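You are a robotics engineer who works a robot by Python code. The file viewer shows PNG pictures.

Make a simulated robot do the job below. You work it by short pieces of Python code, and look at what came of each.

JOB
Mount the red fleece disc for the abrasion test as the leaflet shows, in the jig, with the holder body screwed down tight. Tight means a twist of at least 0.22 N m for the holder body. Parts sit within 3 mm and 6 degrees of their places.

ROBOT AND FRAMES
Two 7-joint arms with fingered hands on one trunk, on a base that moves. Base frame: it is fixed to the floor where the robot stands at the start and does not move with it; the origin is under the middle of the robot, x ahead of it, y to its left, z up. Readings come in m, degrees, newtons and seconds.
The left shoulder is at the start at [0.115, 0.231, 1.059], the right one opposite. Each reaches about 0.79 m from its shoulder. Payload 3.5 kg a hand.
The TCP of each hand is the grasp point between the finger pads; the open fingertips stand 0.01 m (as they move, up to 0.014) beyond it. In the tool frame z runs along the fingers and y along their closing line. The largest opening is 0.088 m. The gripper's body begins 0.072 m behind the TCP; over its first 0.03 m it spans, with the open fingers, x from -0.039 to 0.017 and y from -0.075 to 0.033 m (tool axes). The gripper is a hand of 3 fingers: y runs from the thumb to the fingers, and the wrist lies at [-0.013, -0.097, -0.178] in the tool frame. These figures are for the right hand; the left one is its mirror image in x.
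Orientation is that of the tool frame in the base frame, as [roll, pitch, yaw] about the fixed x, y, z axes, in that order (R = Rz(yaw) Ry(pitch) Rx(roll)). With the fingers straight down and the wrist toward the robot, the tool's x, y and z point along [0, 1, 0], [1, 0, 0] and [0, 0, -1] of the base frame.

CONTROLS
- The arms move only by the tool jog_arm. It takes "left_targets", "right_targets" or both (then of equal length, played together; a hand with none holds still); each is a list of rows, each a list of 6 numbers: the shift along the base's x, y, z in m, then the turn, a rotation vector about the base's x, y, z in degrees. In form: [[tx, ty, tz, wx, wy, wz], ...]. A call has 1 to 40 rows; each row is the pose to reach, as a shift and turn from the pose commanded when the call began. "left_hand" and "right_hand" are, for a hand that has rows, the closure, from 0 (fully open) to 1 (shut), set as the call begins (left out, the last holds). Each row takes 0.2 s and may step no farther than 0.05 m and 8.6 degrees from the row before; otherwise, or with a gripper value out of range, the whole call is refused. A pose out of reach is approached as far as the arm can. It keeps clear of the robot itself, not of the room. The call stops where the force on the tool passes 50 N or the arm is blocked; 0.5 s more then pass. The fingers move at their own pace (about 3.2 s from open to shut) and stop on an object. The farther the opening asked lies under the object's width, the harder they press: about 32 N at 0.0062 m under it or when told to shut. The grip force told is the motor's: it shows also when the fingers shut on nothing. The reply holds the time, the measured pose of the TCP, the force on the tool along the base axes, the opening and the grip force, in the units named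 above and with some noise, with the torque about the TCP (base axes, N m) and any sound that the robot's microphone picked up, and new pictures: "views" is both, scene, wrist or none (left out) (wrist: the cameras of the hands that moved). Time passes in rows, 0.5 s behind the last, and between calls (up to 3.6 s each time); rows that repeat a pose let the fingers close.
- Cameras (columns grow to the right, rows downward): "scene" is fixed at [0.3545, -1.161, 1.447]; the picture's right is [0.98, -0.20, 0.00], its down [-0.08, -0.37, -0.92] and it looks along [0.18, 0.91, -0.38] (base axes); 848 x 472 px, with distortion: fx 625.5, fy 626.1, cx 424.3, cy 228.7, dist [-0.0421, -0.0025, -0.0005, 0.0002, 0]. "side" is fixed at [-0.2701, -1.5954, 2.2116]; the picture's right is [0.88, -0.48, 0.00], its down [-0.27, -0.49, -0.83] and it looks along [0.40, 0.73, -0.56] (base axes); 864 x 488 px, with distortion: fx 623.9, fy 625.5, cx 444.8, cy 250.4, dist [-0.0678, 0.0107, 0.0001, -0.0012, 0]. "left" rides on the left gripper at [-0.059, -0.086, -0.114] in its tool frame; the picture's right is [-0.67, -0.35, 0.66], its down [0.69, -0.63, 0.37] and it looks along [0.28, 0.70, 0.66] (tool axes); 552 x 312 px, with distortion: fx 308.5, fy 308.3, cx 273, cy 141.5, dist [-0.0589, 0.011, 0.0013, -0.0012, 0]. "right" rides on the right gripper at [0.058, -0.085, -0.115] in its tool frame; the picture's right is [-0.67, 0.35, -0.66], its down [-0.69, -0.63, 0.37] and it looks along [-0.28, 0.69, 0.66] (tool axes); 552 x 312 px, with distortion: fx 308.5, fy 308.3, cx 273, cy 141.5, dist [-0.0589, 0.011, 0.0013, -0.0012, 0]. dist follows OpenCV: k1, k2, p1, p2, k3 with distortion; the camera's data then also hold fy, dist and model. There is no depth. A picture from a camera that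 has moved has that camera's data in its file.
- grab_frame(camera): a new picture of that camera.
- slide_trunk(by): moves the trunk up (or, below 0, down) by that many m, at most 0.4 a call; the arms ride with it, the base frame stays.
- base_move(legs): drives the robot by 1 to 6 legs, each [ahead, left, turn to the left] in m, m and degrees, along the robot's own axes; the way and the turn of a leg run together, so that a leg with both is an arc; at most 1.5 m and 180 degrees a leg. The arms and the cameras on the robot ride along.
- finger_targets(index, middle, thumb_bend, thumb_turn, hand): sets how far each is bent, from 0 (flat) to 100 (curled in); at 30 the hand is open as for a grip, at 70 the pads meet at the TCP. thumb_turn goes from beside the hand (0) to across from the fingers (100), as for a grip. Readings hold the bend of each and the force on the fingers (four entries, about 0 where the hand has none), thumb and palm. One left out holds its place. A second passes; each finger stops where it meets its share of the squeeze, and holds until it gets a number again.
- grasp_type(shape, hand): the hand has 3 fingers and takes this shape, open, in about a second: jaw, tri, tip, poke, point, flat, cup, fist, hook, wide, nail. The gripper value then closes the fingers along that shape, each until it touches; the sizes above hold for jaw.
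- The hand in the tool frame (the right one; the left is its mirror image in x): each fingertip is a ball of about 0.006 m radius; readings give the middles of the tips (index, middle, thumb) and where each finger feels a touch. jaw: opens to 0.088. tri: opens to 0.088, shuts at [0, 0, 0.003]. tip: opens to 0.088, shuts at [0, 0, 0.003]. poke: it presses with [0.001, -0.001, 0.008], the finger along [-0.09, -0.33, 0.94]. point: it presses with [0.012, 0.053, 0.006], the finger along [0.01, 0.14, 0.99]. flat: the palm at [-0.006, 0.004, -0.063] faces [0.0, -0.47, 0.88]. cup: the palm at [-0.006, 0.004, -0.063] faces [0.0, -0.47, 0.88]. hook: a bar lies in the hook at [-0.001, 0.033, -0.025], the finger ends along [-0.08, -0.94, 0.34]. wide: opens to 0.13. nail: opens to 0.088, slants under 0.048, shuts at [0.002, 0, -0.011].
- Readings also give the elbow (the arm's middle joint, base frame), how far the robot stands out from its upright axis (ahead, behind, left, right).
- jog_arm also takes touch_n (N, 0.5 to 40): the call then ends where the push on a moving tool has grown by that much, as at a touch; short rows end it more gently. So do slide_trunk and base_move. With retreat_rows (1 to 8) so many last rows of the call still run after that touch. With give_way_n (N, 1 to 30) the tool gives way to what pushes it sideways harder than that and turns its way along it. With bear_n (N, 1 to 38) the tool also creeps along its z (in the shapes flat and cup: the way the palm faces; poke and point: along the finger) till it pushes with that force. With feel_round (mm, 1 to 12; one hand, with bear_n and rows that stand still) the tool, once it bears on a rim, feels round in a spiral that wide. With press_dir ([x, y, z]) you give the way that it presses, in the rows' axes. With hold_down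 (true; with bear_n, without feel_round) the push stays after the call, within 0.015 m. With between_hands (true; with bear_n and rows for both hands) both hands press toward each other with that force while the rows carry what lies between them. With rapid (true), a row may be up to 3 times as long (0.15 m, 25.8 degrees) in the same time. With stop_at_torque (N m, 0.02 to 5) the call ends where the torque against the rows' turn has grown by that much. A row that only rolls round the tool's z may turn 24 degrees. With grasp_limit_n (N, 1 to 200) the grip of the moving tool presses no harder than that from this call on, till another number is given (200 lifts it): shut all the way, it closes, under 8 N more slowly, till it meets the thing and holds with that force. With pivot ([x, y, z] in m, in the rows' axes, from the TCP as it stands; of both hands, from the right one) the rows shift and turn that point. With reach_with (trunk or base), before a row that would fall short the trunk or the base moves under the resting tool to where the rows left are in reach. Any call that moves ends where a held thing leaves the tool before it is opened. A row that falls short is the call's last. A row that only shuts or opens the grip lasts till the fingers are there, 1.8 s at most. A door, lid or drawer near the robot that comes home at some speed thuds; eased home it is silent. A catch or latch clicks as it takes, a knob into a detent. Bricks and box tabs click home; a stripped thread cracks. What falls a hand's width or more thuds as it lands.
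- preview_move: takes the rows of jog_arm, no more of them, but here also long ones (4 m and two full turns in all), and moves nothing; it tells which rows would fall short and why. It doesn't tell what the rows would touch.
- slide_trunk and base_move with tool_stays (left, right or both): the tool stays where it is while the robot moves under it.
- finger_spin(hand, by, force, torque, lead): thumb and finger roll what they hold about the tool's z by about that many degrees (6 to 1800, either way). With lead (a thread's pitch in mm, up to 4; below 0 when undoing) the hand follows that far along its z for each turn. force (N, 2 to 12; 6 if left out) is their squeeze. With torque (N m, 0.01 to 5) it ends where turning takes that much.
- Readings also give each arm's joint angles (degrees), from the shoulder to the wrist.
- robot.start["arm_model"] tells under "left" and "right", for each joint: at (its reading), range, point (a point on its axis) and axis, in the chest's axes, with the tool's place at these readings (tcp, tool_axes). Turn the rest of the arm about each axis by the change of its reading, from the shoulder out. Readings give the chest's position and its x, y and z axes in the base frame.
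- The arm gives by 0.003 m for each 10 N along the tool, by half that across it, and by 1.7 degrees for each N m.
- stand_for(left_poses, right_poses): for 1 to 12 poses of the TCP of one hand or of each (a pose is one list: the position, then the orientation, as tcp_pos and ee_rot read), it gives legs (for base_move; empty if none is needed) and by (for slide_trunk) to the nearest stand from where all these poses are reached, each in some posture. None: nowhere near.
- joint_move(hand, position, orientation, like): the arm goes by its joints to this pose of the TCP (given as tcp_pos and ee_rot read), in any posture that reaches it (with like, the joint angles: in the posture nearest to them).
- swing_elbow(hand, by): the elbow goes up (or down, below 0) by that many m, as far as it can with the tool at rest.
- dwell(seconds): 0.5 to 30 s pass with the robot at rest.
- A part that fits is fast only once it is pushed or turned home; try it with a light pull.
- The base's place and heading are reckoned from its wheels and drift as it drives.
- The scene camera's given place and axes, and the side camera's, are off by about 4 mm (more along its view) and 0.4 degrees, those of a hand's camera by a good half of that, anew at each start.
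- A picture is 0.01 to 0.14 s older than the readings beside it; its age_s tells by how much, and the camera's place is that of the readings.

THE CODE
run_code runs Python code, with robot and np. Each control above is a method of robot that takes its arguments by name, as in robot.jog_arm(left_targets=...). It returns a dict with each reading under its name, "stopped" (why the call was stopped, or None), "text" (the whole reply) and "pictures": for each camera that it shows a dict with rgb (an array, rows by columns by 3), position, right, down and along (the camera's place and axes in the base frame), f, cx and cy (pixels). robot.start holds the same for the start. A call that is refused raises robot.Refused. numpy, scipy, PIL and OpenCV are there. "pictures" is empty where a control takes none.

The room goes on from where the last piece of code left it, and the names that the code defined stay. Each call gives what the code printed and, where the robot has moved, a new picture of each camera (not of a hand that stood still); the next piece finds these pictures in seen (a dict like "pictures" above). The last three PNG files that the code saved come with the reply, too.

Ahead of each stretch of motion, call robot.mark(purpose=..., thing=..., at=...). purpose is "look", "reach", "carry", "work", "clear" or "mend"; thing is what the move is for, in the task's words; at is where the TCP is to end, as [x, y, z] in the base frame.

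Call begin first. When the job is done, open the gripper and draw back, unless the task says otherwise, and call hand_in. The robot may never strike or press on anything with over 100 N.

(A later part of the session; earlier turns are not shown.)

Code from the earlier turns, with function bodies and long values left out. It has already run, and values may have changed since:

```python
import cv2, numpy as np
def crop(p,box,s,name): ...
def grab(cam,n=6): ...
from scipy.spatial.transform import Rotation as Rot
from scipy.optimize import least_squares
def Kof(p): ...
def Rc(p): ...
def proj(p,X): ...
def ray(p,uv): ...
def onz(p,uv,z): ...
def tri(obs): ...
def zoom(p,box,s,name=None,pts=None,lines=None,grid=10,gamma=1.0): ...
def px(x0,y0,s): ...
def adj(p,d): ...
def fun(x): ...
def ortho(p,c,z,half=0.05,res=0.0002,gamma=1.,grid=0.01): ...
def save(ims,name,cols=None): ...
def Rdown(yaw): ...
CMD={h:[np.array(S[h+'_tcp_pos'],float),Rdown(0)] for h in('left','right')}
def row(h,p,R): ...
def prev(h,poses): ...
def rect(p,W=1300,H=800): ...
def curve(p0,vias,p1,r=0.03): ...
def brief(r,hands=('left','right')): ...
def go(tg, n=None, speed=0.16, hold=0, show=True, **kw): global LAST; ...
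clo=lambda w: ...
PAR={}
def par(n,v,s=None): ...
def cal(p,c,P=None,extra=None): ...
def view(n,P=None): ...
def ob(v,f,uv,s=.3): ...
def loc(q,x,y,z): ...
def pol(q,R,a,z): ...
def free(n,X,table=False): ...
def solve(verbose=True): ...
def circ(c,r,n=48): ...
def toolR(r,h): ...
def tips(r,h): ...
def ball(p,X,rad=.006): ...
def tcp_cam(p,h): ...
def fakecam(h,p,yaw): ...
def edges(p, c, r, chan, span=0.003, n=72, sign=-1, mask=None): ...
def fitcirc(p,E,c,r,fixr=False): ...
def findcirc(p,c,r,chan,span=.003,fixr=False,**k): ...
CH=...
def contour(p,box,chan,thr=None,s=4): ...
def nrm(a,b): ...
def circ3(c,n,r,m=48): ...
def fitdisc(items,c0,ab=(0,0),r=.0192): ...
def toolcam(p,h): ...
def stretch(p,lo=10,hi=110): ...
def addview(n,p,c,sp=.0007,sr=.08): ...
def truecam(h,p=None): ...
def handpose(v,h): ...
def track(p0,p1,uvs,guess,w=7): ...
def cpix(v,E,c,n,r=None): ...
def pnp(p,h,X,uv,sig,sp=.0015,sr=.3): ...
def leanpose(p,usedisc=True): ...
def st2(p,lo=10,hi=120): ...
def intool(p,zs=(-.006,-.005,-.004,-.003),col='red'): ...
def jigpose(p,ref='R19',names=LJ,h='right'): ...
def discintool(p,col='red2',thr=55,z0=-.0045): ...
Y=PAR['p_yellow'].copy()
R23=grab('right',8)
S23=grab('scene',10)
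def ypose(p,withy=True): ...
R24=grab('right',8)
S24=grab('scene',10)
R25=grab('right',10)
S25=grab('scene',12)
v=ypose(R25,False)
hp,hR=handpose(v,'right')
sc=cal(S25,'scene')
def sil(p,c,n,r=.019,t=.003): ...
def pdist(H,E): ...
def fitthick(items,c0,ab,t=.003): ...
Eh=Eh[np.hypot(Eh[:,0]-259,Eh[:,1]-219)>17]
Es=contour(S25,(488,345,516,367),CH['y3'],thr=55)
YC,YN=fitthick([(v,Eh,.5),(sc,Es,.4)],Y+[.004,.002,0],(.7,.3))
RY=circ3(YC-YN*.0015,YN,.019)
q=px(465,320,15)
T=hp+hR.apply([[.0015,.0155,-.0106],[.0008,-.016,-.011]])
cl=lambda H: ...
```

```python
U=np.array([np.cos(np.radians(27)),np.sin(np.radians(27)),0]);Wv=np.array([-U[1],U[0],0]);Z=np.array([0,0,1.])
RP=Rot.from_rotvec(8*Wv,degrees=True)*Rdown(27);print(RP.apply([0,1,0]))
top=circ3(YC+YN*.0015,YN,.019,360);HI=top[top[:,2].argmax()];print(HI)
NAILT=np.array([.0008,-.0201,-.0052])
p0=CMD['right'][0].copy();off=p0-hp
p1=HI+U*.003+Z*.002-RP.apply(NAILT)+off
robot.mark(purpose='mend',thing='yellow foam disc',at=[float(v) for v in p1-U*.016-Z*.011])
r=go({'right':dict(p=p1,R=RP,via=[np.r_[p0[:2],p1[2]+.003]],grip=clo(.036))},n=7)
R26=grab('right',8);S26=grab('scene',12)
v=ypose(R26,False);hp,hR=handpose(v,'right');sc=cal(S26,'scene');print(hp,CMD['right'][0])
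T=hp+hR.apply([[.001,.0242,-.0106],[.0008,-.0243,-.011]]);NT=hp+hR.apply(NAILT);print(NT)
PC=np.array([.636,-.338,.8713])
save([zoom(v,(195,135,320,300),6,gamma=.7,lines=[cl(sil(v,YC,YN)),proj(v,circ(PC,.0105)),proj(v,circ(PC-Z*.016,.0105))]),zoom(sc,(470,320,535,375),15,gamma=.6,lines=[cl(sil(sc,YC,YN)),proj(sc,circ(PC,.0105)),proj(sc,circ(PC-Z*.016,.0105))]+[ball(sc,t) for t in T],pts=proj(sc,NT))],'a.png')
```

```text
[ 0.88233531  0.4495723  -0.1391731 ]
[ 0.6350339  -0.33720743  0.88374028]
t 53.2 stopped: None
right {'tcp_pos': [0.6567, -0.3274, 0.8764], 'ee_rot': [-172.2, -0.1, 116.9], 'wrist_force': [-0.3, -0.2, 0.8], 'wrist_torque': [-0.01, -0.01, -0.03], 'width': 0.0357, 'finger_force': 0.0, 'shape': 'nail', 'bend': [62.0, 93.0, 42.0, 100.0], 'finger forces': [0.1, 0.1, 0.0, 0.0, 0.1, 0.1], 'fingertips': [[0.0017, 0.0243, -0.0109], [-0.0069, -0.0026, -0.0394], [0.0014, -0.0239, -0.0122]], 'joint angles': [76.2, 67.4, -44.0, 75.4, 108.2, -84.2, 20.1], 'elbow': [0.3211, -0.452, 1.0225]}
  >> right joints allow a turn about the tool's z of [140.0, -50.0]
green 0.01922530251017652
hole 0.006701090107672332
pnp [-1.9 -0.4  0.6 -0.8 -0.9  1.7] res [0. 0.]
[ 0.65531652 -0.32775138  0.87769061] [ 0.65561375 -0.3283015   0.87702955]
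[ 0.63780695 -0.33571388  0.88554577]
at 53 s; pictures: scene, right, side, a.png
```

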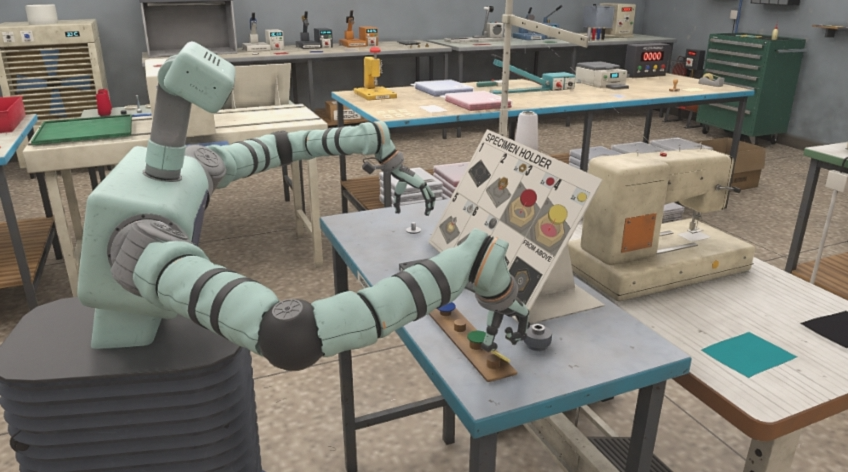

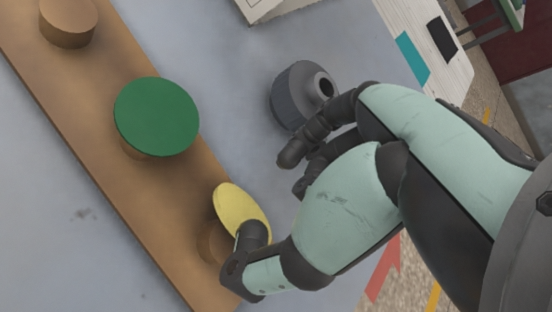

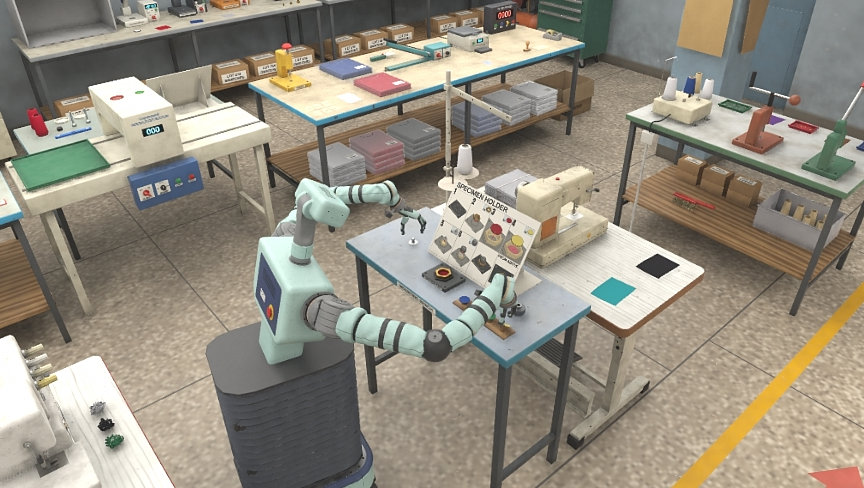

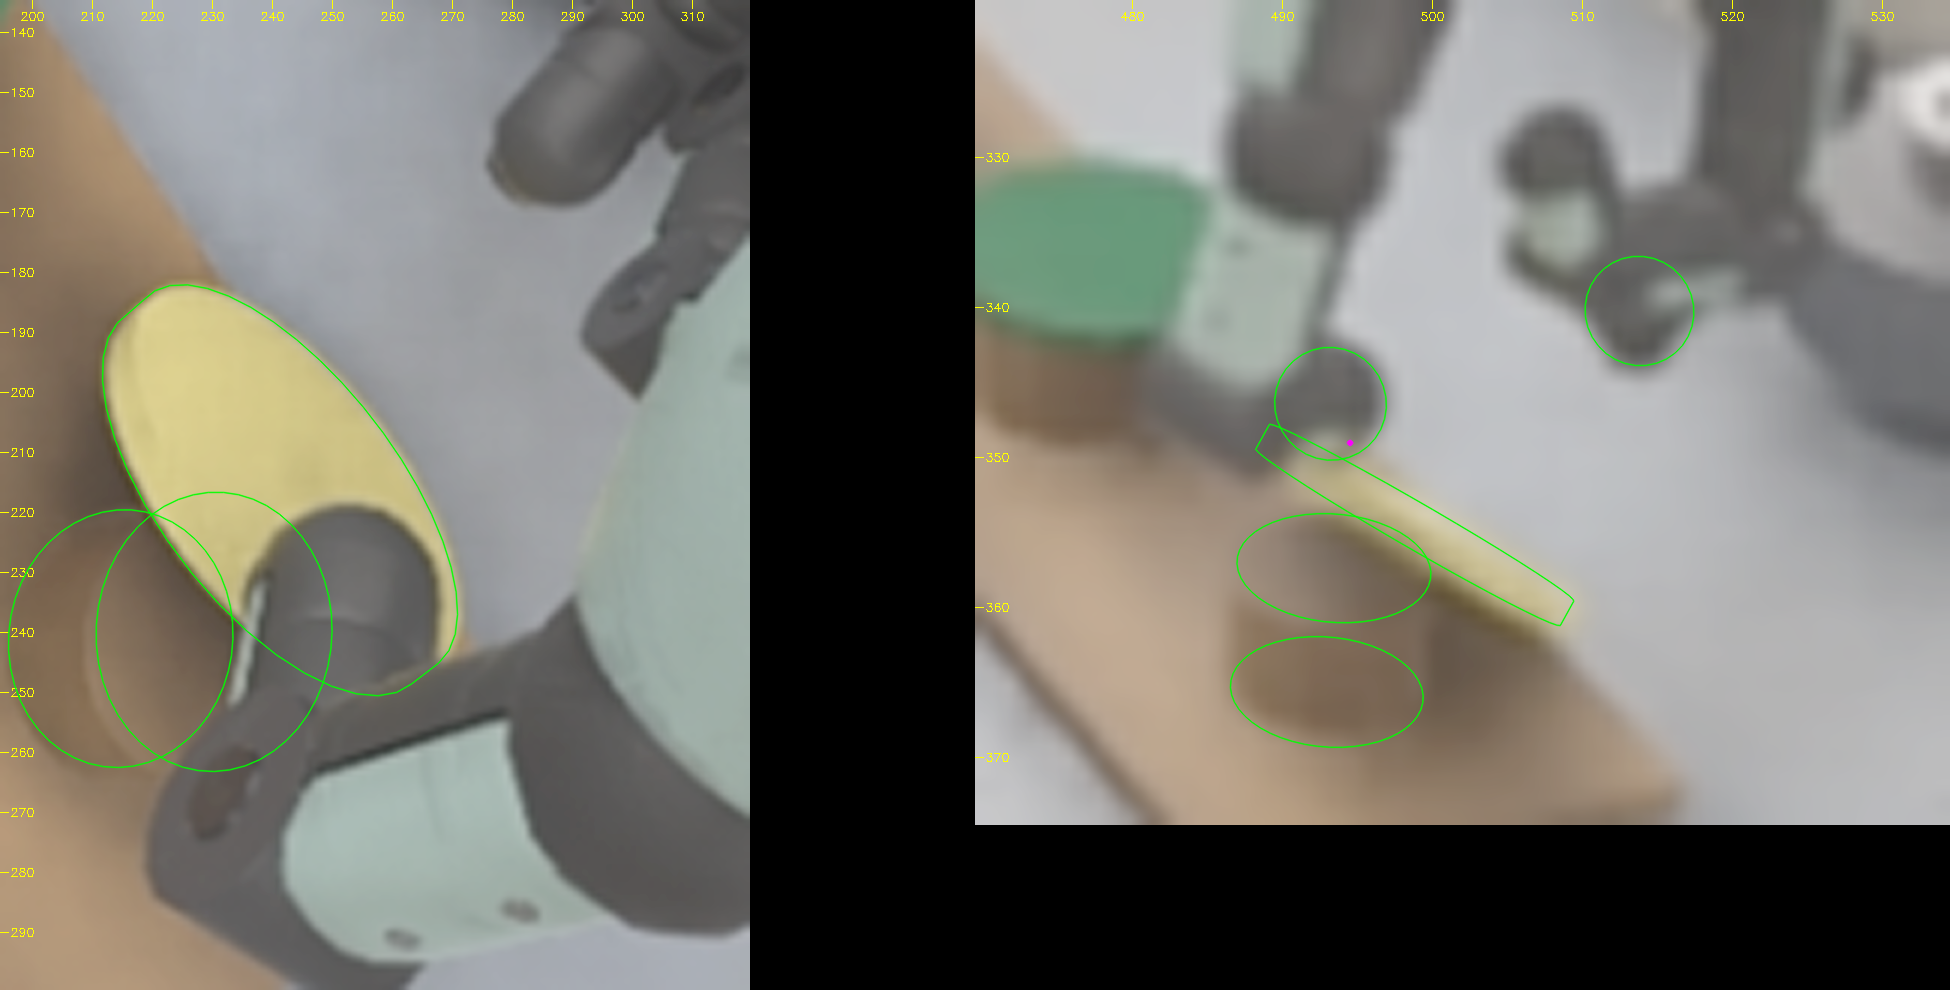

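```python
r=go({'right':dict(p=CMD['right'][0]-U*.0035-Z*.0105)},n=6)
R27=grab('right',8);S27=grab('scene',12)
v=ypose(R27,False);hp,hR=handpose(v,'right');sc=cal(S27,'scene');print(hp,CMD['right'][0])
T=hp+hR.apply([[.001,.0242,-.0106],[.0008,-.0243,-.011]]);NT=hp+hR.apply(NAILT);print(NT)
PC=np.array([.6355,-.338,.8713])
save([zoom(v,(195,135,320,300),6,gamma=.7),zoom(sc,(470,320,535,375),15,gamma=.6,lines=[proj(sc,circ(PC,.011))],pts=proj(sc,NT))],'a.png')
```

```text
t 54.5 stopped: None
right {'tcp_pos': [0.6531, -0.3279, 0.8658], 'ee_rot': [-172.3, -0.1, 116.9], 'wrist_force': [-0.5, 0.4, 1.1], 'wrist_torque': [0.0, 0.0, -0.02], 'width': 0.0357, 'finger_force': 0.1, 'shape': 'nail', 'bend': [62.0, 93.0, 42.0, 100.0], 'finger forces': [0.1, 0.0, 0.0, 0.1, 0.0, 0.0], 'fingertips': [[0.0017, 0.0243, -0.0109], [-0.0069, -0.0026, -0.0394], [0.0014, -0.0239, -0.0122]], 'joint angles': [74.5, 67.7, -43.9, 76.6, 107.3, -82.6, 19.8], 'elbow': [0.319, -0.4567, 1.0216]}
  >> right joints allow a turn about the tool's z of [140.0, -50.0]
green 0.019233144872277952
hole 0.006721572799072237
pnp [-1.9  0.1  0.6  0.1 -0.7  1.1] res [0. 0.]
[ 0.65192884 -0.32866558  0.86691104] [ 0.65249523 -0.32989047  0.86652955]
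[ 0.63440802 -0.33663553  0.8747335 ]
at 55 s; pictures: scene, right, side, a.png
```

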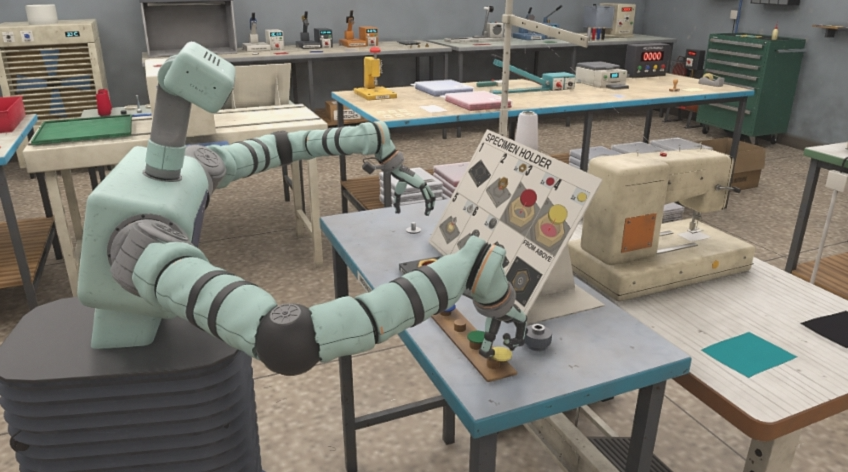

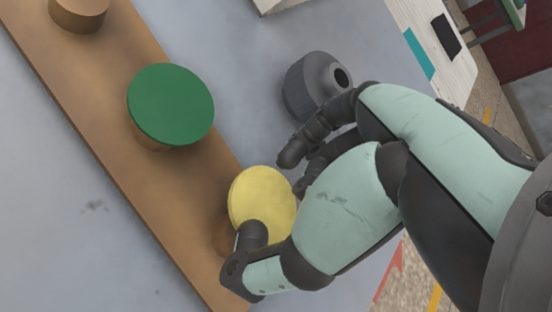

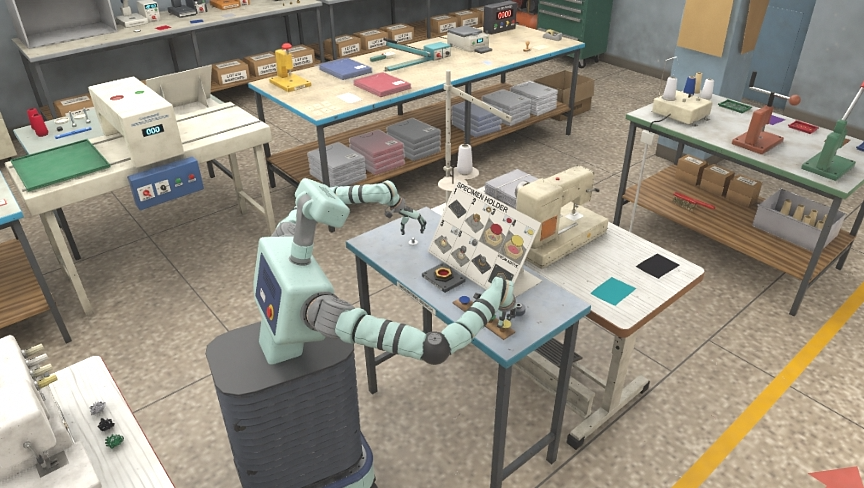

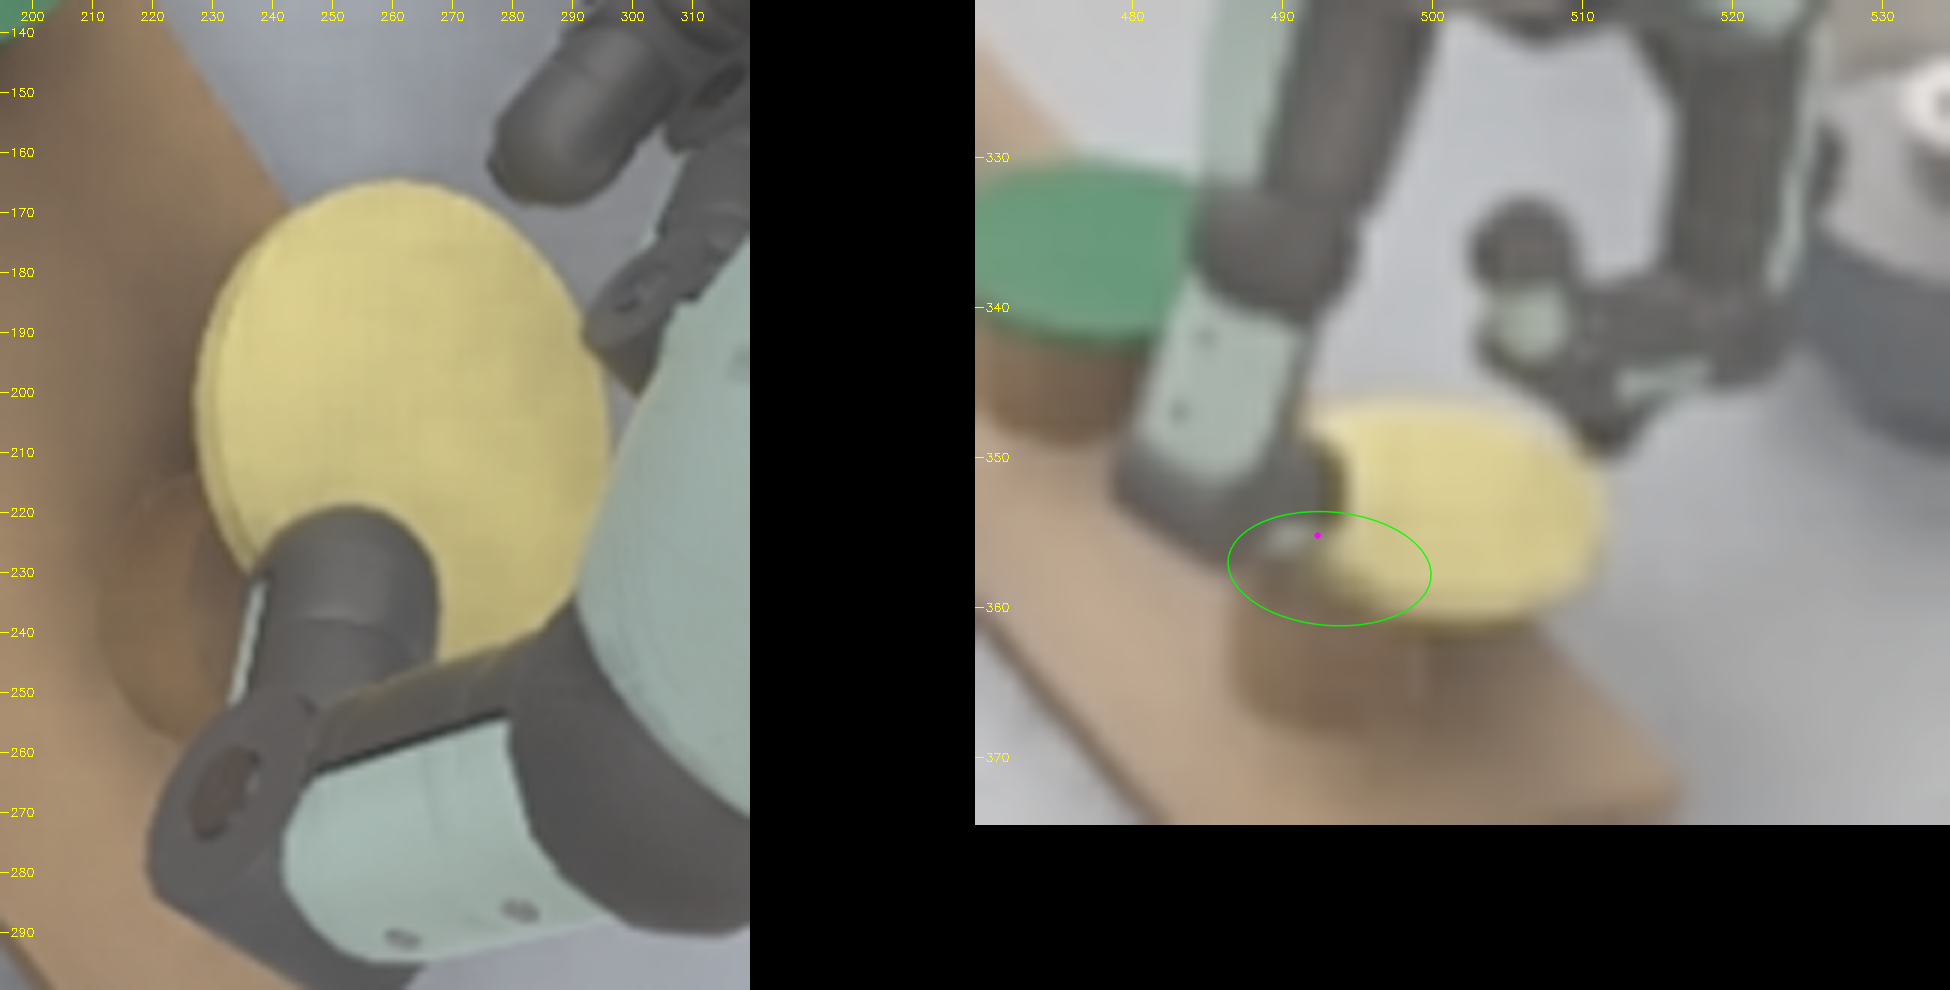

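```python
def ycont(R,S):
    Eh=contour(R,(212,145,305,250),CH['y2'],thr=78);Eh=Eh[(Eh[:,1]<214)&((Eh[:,0]<287)|(Eh[:,1]>201))]
    Es=contour(S,(478,340,520,370),CH['y3'],thr=52);return Eh,Es
Eh,Es=ycont(R27,S27);Es=Es[Es[:,0]>496]
YC,YN=fitthick([(v,Eh,.5),(sc,Es,.4)],np.array([.648,-.331,.873]),(.02,.01))
print('u,w from post',(YC-PC)@U,(YC-PC)@Wv,'thumb nail inside edge',(NT-YC)@U+.019,'index gap',(T[0]-YC)@U-.019-.0055,'index height',T[0][2]-YC[2],'index w',(T[0]-YC)@Wv,'tool',hR.inv().apply(YC-hp))
save([zoom(v,(195,135,320,300),6,gamma=.7,lines=[cl(sil(v,YC,YN))]),zoom(sc,(470,320,535,375),15,gamma=.6,lines=[cl(sil(sc,YC,YN))])],'a.png')
```

```text
centre [ 649.1 -330.6  873. ] n [ 0.045 -0.009  0.999] tilt 2.6 toward -11.2 t 0.0030226173259993933 cost 8.3
u,w from post 0.015470889850935542 0.0004686394501284598 thumb nail inside edge 0.0031756077257593905 index gap 0.004300920811983121 index height 0.001185544905894842 index w 0.0012488503922456825 tool [-0.00038017 -0.00418443 -0.00561225]
at 55 s; pictures: a.png
```

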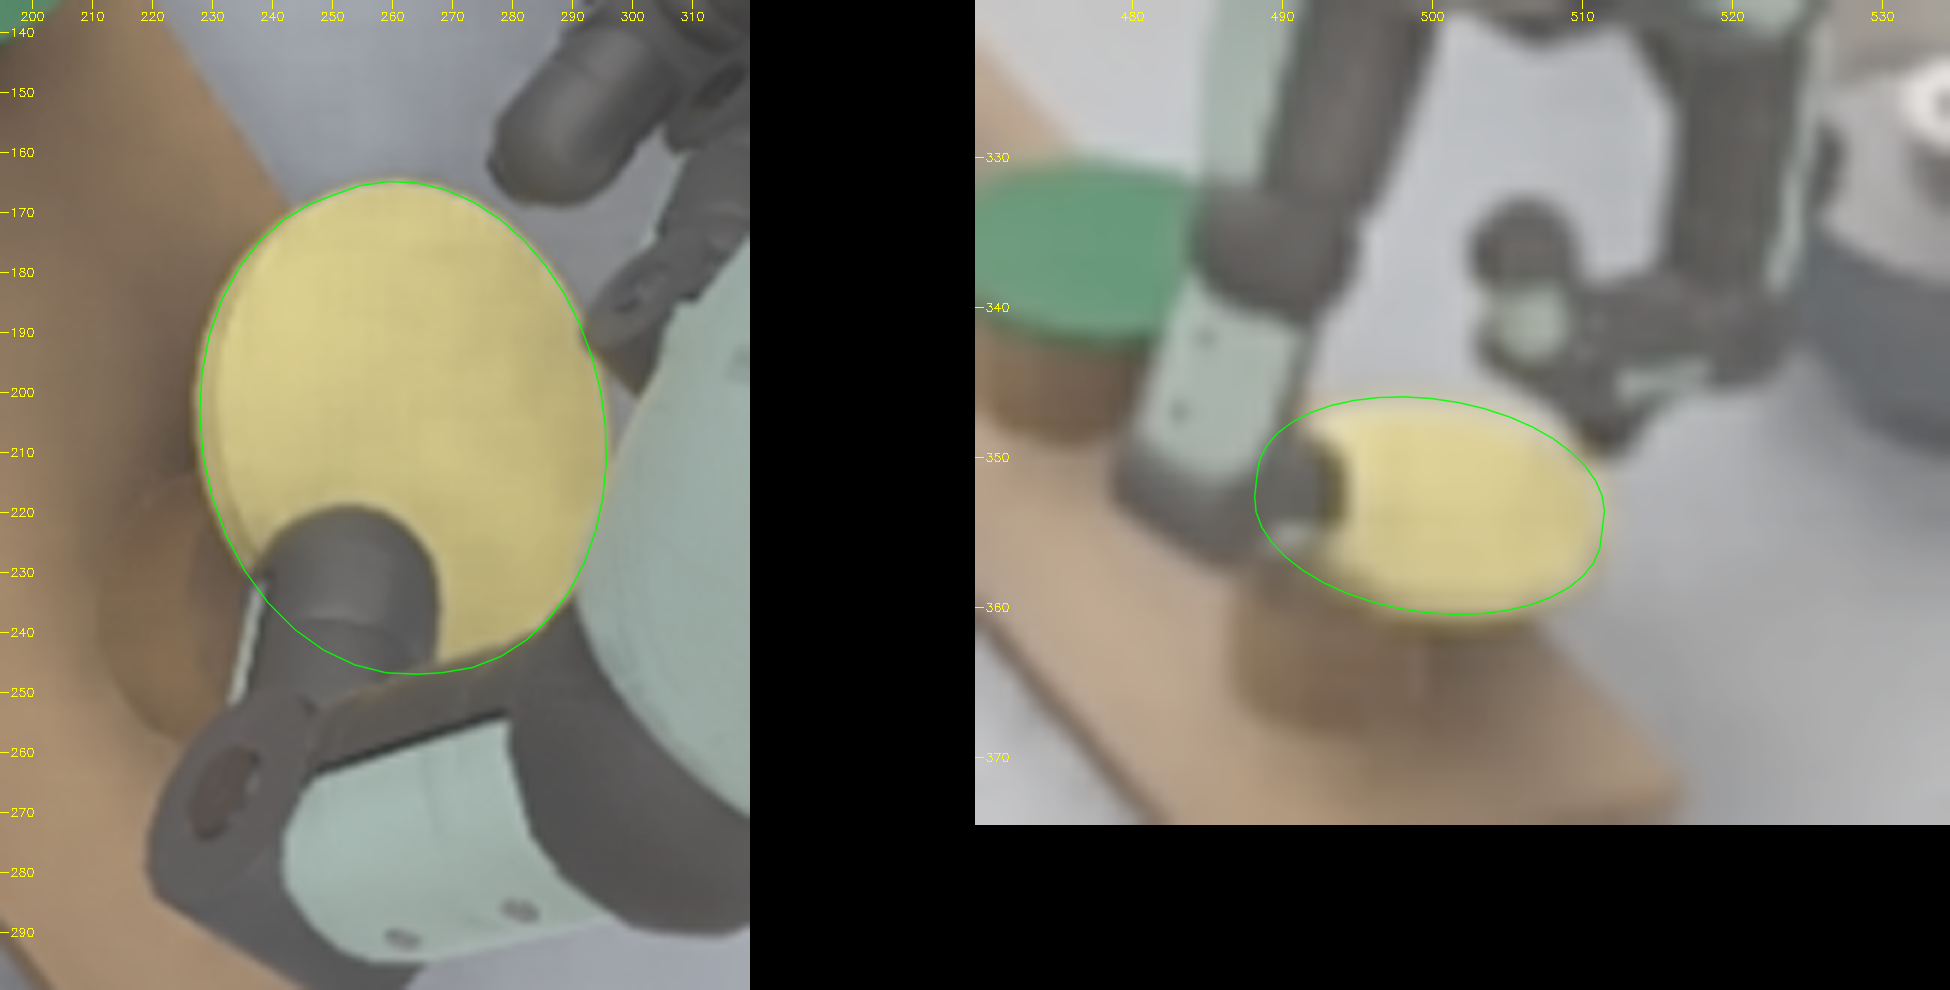

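```python
r=go({'right':dict(p=CMD['right'][0]-U*.015-Wv*.0012+Z*.0003,via=[CMD['right'][0]-U*.002-Wv*.001],grip=clo(.030))},n=8)
R28=grab('right',8);S28=grab('scene',12)
v=ypose(R28,False);hp,hR=handpose(v,'right');sc=cal(S28,'scene');print(hp,CMD['right'][0])
Eh,Es=ycont(R28,S28);Eh=Eh[Eh[:,1]<208];Eh=Eh[np.hypot(Eh[:,0]-279,Eh[:,1]-169)>9];Es=Es[Es[:,0]>491]
YC,YN=fitthick([(v,Eh,.5),(sc,Es,.4)],PC+U*.002+Z*.0015,(.02,.01))
print('u,w from post',(YC-PC)@U,(YC-PC)@Wv,'tool',hR.inv().apply(YC-hp))
save([zoom(v,(195,135,320,300),6,gamma=.7,lines=[cl(sil(v,YC,YN))]),zoom(sc,(460,320,525,375),15,gamma=.6,lines=[cl(sil(sc,YC,YN))])],'a.png')
```

```text
t 56.7 stopped: None
right {'tcp_pos': [0.6411, -0.3357, 0.8668], 'ee_rot': [-172.3, -0.1, 116.9], 'wrist_force': [-0.7, -0.1, 0.3], 'wrist_torque': [0.0, -0.04, 0.02], 'width': 0.0298, 'finger_force': 0.1, 'shape': 'nail', 'bend': [67.0, 93.0, 47.0, 100.0], 'finger forces': [0.1, 0.0, 0.1, 0.0, 0.0, 0.1], 'fingertips': [[0.0013, 0.0208, -0.0111], [-0.0079, -0.0025, -0.0395], [0.0015, -0.0227, -0.0111]], 'joint angles': [72.4, 70.5, -43.1, 80.0, 108.2, -82.0, 20.2], 'elbow': [0.3072, -0.4656, 1.0198]}
  >> right joints allow a turn about the tool's z of [140.0, -60.0]
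green 0.019353606298722695
hole 0.00668611194146552
pnp [-0.6 -0.   0.3 -0.2 -1.   1.5] res [0. 0.]
[ 0.63911582 -0.3370955   0.86738306] [ 0.63967492 -0.33776954  0.86682955]
centre [ 637.  -337.6  873.4] n [ 0.03  -0.005  1.   ] tilt 1.7 toward -10.5 t 0.003017557221148811 cost 8.3
u,w from post 0.0014829259380005663 -0.0003008570709266614 tool [ 0.00056092 -0.0029248  -0.00564767]
at 57 s; pictures: scene, right, side, a.png
```

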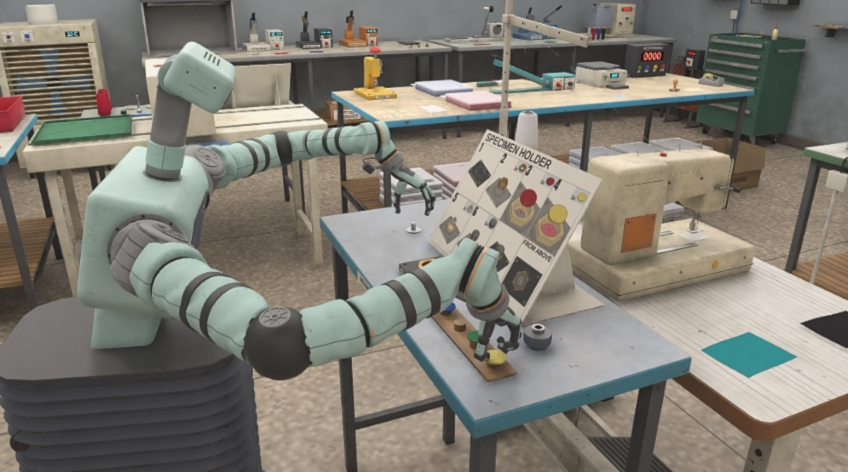

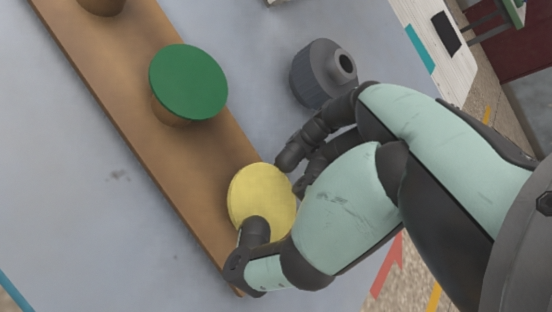

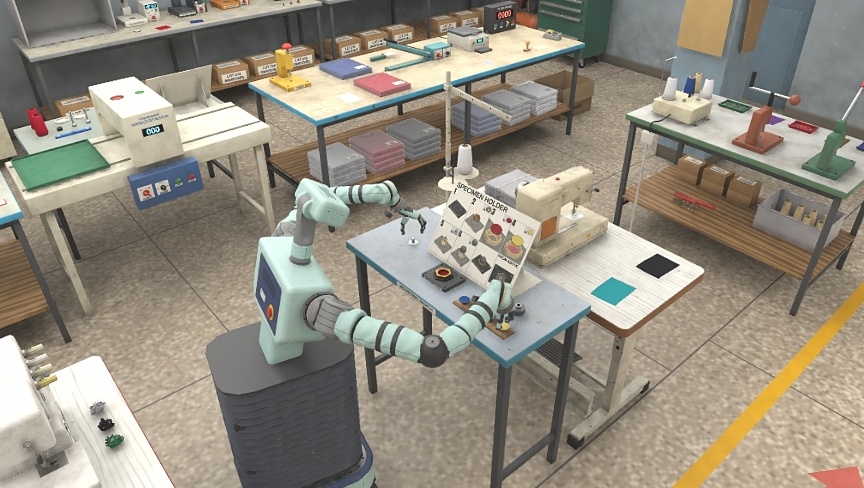

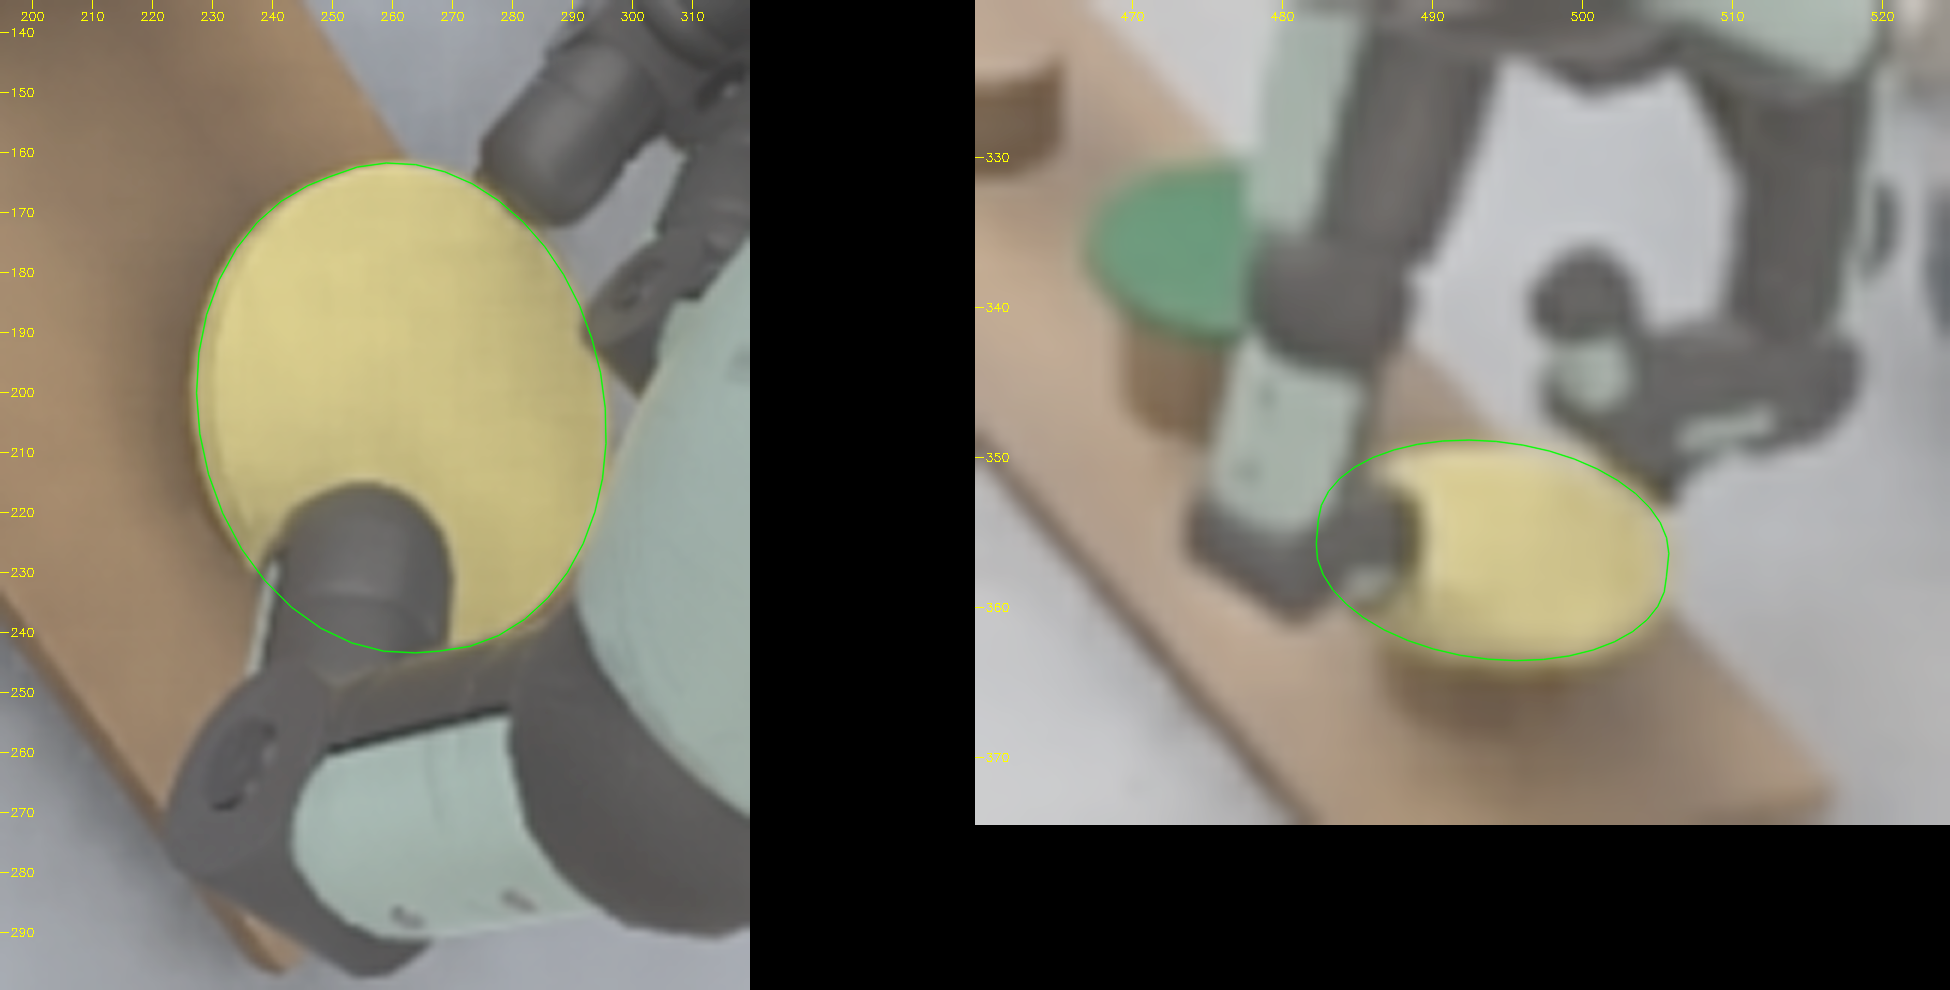

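```python
YC[2]=.8731;p0=CMD['right'][0].copy();off=p0-hp
p1=YC-Rdown(27).apply([.0005,-.0003,-.0073])+off
robot.mark(purpose='reach',thing='yellow foam disc',at=[float(v) for v in p1])
r=go({'right':dict(p=p1,yaw=27,via=[p0+Z*.003,np.r_[p1[:2],p0[2]+.003]],grip=clo(.041))},n=6)
R29=grab('right',8);S29=grab('scene',12)
v=ypose(R29,False);hp,hR=handpose(v,'right');sc=cal(S29,'scene');print(hp,CMD['right'][0])
Eh,Es=ycont(R29,S29);Es=Es[Es[:,0]>489]
YC,YN=fitthick([(v,Eh,.5),(sc,Es,.4)],YC,(.02,.01))
print('u,w from post',(YC-PC)@U,(YC-PC)@Wv,'tool',hR.inv().apply(YC-hp))
save([zoom(v,(195,135,320,300),6,gamma=.7,lines=[cl(sil(v,YC,YN))]),zoom(sc,(460,320,525,375),15,gamma=.6)],'a.png')
```

```text
t 58.4 stopped: None
right {'tcp_pos': [0.6389, -0.3375, 0.8648], 'ee_rot': [-179.9, 0.0, 116.8], 'wrist_force': [-0.4, 0.0, 0.5], 'wrist_torque': [-0.03, -0.01, 0.0], 'width': 0.042, 'finger_force': 0.0, 'shape': 'nail', 'bend': [59.0, 93.0, 38.0, 100.0], 'finger forces': [0.0, 0.0, 0.0, 0.0, 0.0, 0.0], 'fingertips': [[0.0006, 0.0268, -0.0101], [-0.0079, -0.0025, -0.0395], [0.0011, -0.0274, -0.012]], 'joint angles': [65.5, 73.8, -38.6, 85.8, 104.4, -71.0, 17.0], 'elbow': [0.2844, -0.4829, 1.0114]}
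  >> right joints allow a turn about the tool's z of [110.0, -70.0]
green 0.019292767818085577
hole 0.0066226478646824105
pnp [-2.3 -0.2  0.7 -0.5 -3.3  1.4] res [0.1 0.1]
[ 0.63819575 -0.33792074  0.86540582] [ 0.63801129 -0.33857817  0.86524649]
centre [ 637.2 -337.4  872.9] n [0.031 0.001 1.   ] tilt 1.8 toward 2.4 t 0.00294344974894267 cost 25.8
u,w from post 0.0017587082745359707 -0.0001962318089760761 tool [ 0.00097111 -0.00067193 -0.0075413 ]
at 58 s; pictures: scene, right, side, a.png
```

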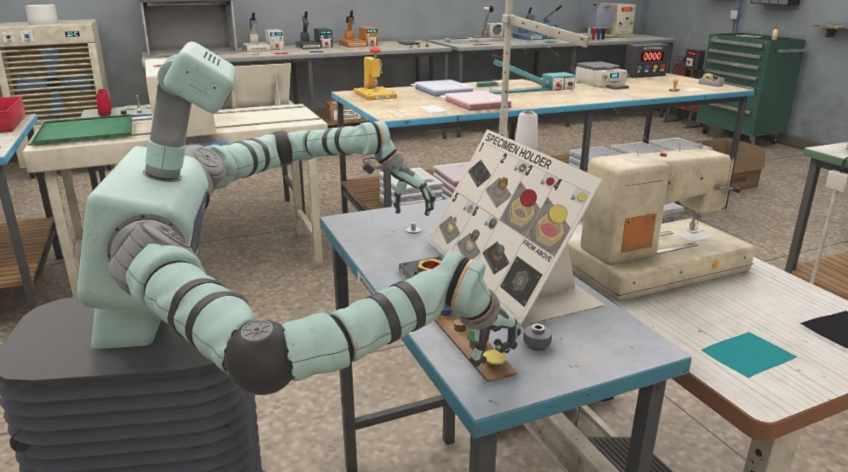

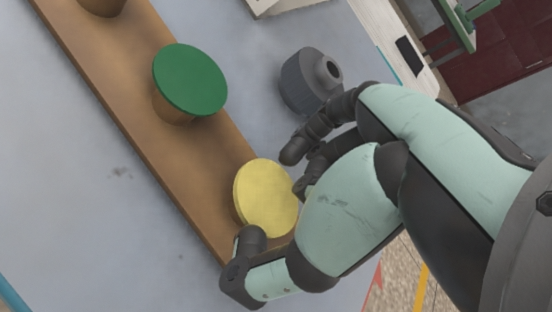

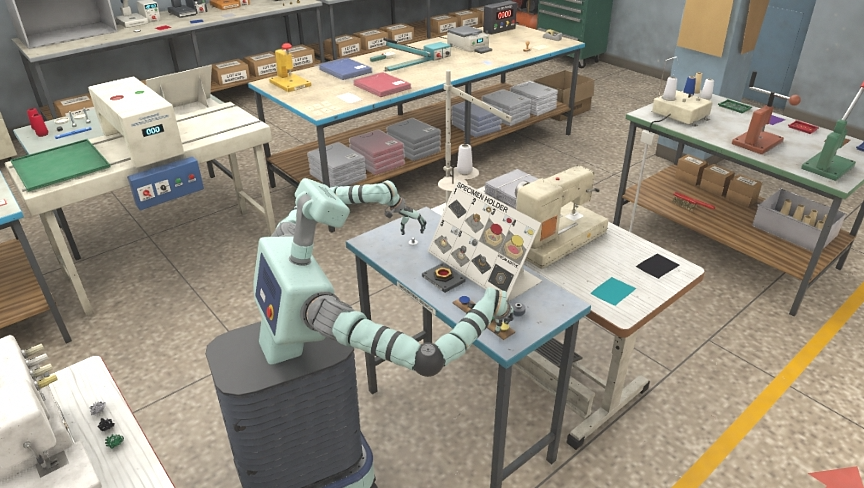

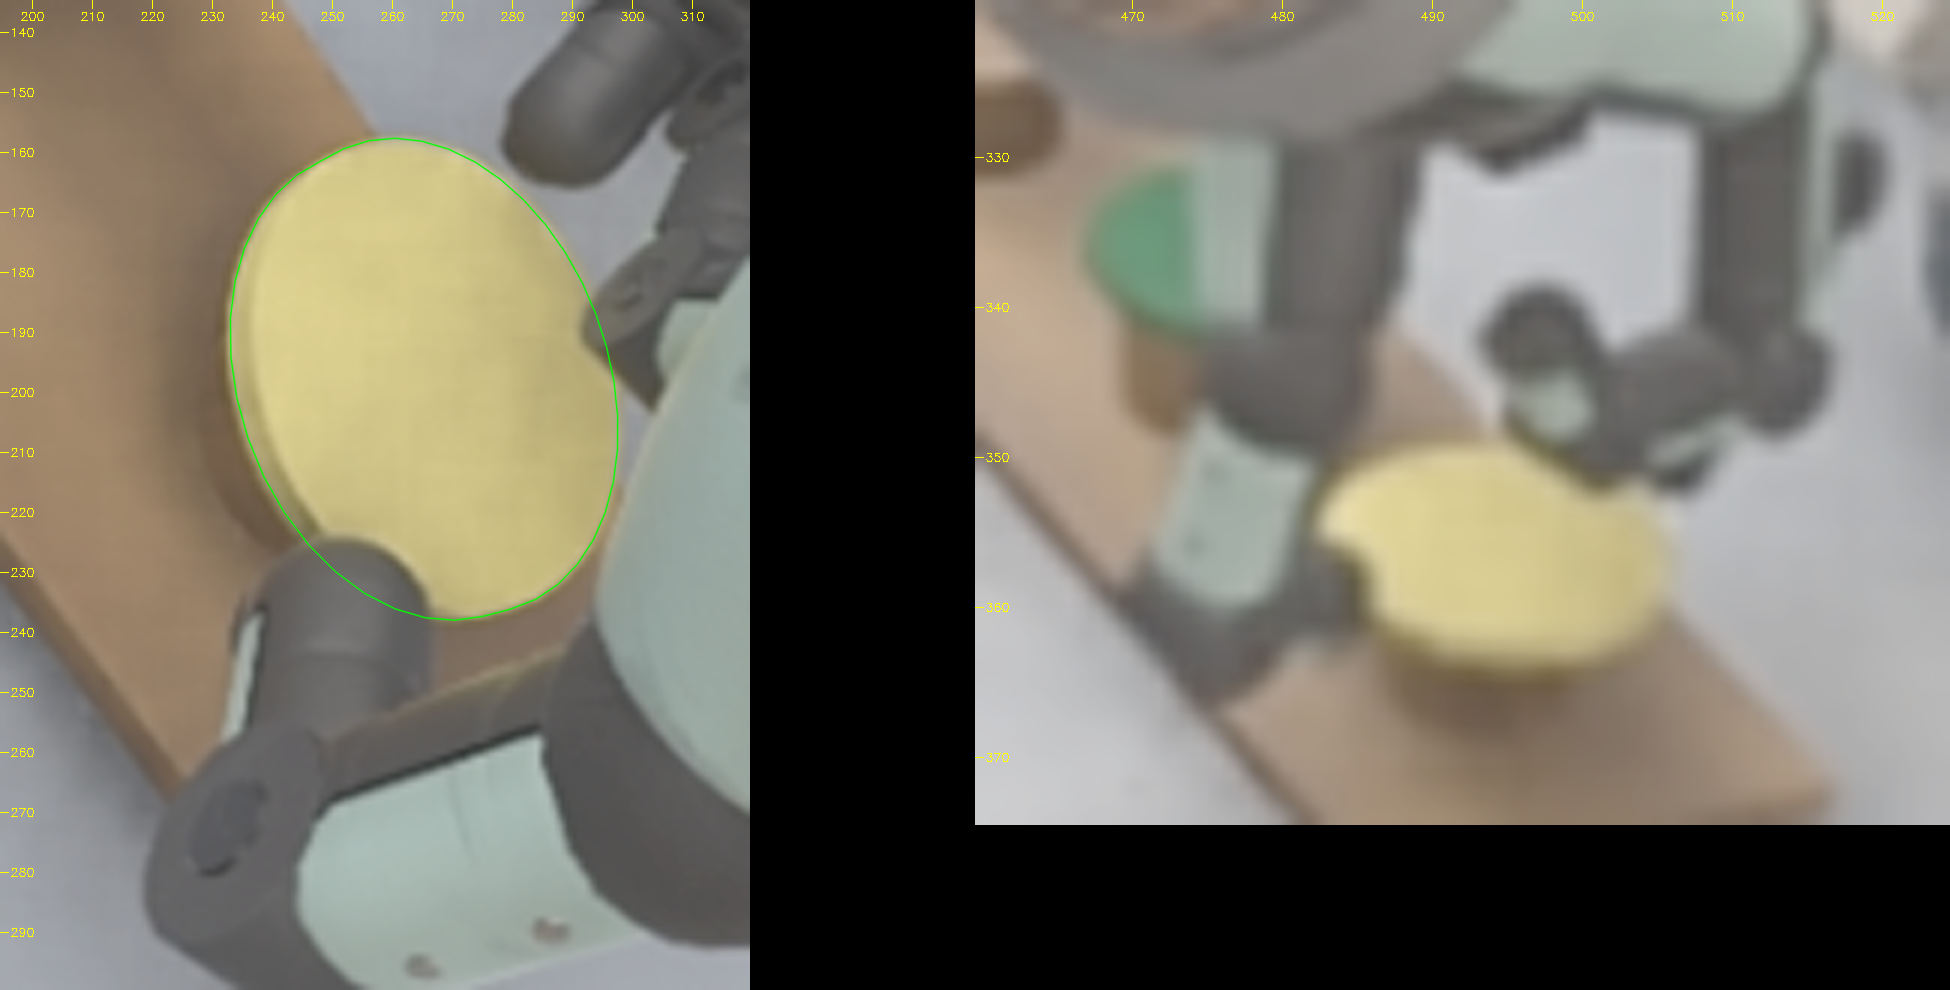

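```python
r=go({'right':dict(grip=clo(.024))},n=1,grasp_limit_n=2.5)
R30=grab('right',8);S30=grab('scene',12)
def ylook(R,S,c0):
    global v,hp,hR,sc,YC,YN
    v=ypose(R,False);hp,hR=handpose(v,'right');sc=cal(S,'scene');print(hp,CMD['right'][0])
    Eh,Es=ycont(R,S);Eh=Eh[Eh[:,1]<208];Eh=Eh[np.hypot(Eh[:,0]-281,Eh[:,1]-167)>9];Es=Es[(Es[:,0]>490)&(Es[:,1]>np.median(Es[:,1])-1)]
    YC,YN=fitthick([(v,Eh,.5),(sc,Es,.4)],c0,(.02,.01))
    print('tool',hR.inv().apply(YC-hp)*1000,hR.inv().apply(YN))
    save([zoom(v,(195,135,320,300),6,gamma=.7,lines=[cl(sil(v,YC,YN))]),zoom(sc,(460,320,525,375),15,gamma=.6)],'a.png')
ylook(R30,S30,YC)
```

```text
t 59.5 stopped: None
right {'tcp_pos': [0.6387, -0.3373, 0.8653], 'ee_rot': [-179.9, -0.1, 116.8], 'wrist_force': [-1.3, -0.4, 1.9], 'mean force': [-0.28, 0.3, 0.52], 'wrist_torque': [0.01, -0.04, 0.01], 'width': 0.0317, 'finger_force': 2.1, 'shape': 'nail', 'bend': [66.0, 95.0, 43.0, 100.0], 'finger forces': [1.6, 0.1, 0.1, 0.0, 1.9, 0.1], 'fingertips': [[0.0014, 0.0212, -0.0098], [-0.0076, -0.0026, -0.0431], [0.0001, -0.0244, -0.0112]], 'touch': [[0.0018, 0.0177, -0.008], None, [0.0007, -0.0201, -0.0079]], 'joint angles': [65.6, 73.8, -38.6, 85.7, 104.5, -71.1, 17.0], 'elbow': [0.2844, -0.4829, 1.0114]}
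  >> right joints allow a turn about the tool's z of [110.0, -70.0]
green 0.01954127437086941
hole 0.006718760816732004
pnp [-1.3  0.4  0.1  0.2 -0.8  2.6] res [0. 0.]
[ 0.6375702  -0.33816957  0.86638309] [ 0.63801129 -0.33857817  0.86524649]
centre [ 636.2 -337.9  873.2] n [0.032 0.006 0.999] tilt 1.9 toward 10.5 t 0.0030700220910411984 cost 17.0
tool [ 0.83365414 -1.1067583  -6.84685772] [-0.00486184  0.02971315 -0.99954664]
at 59 s; pictures: scene, right, side, a.png
```

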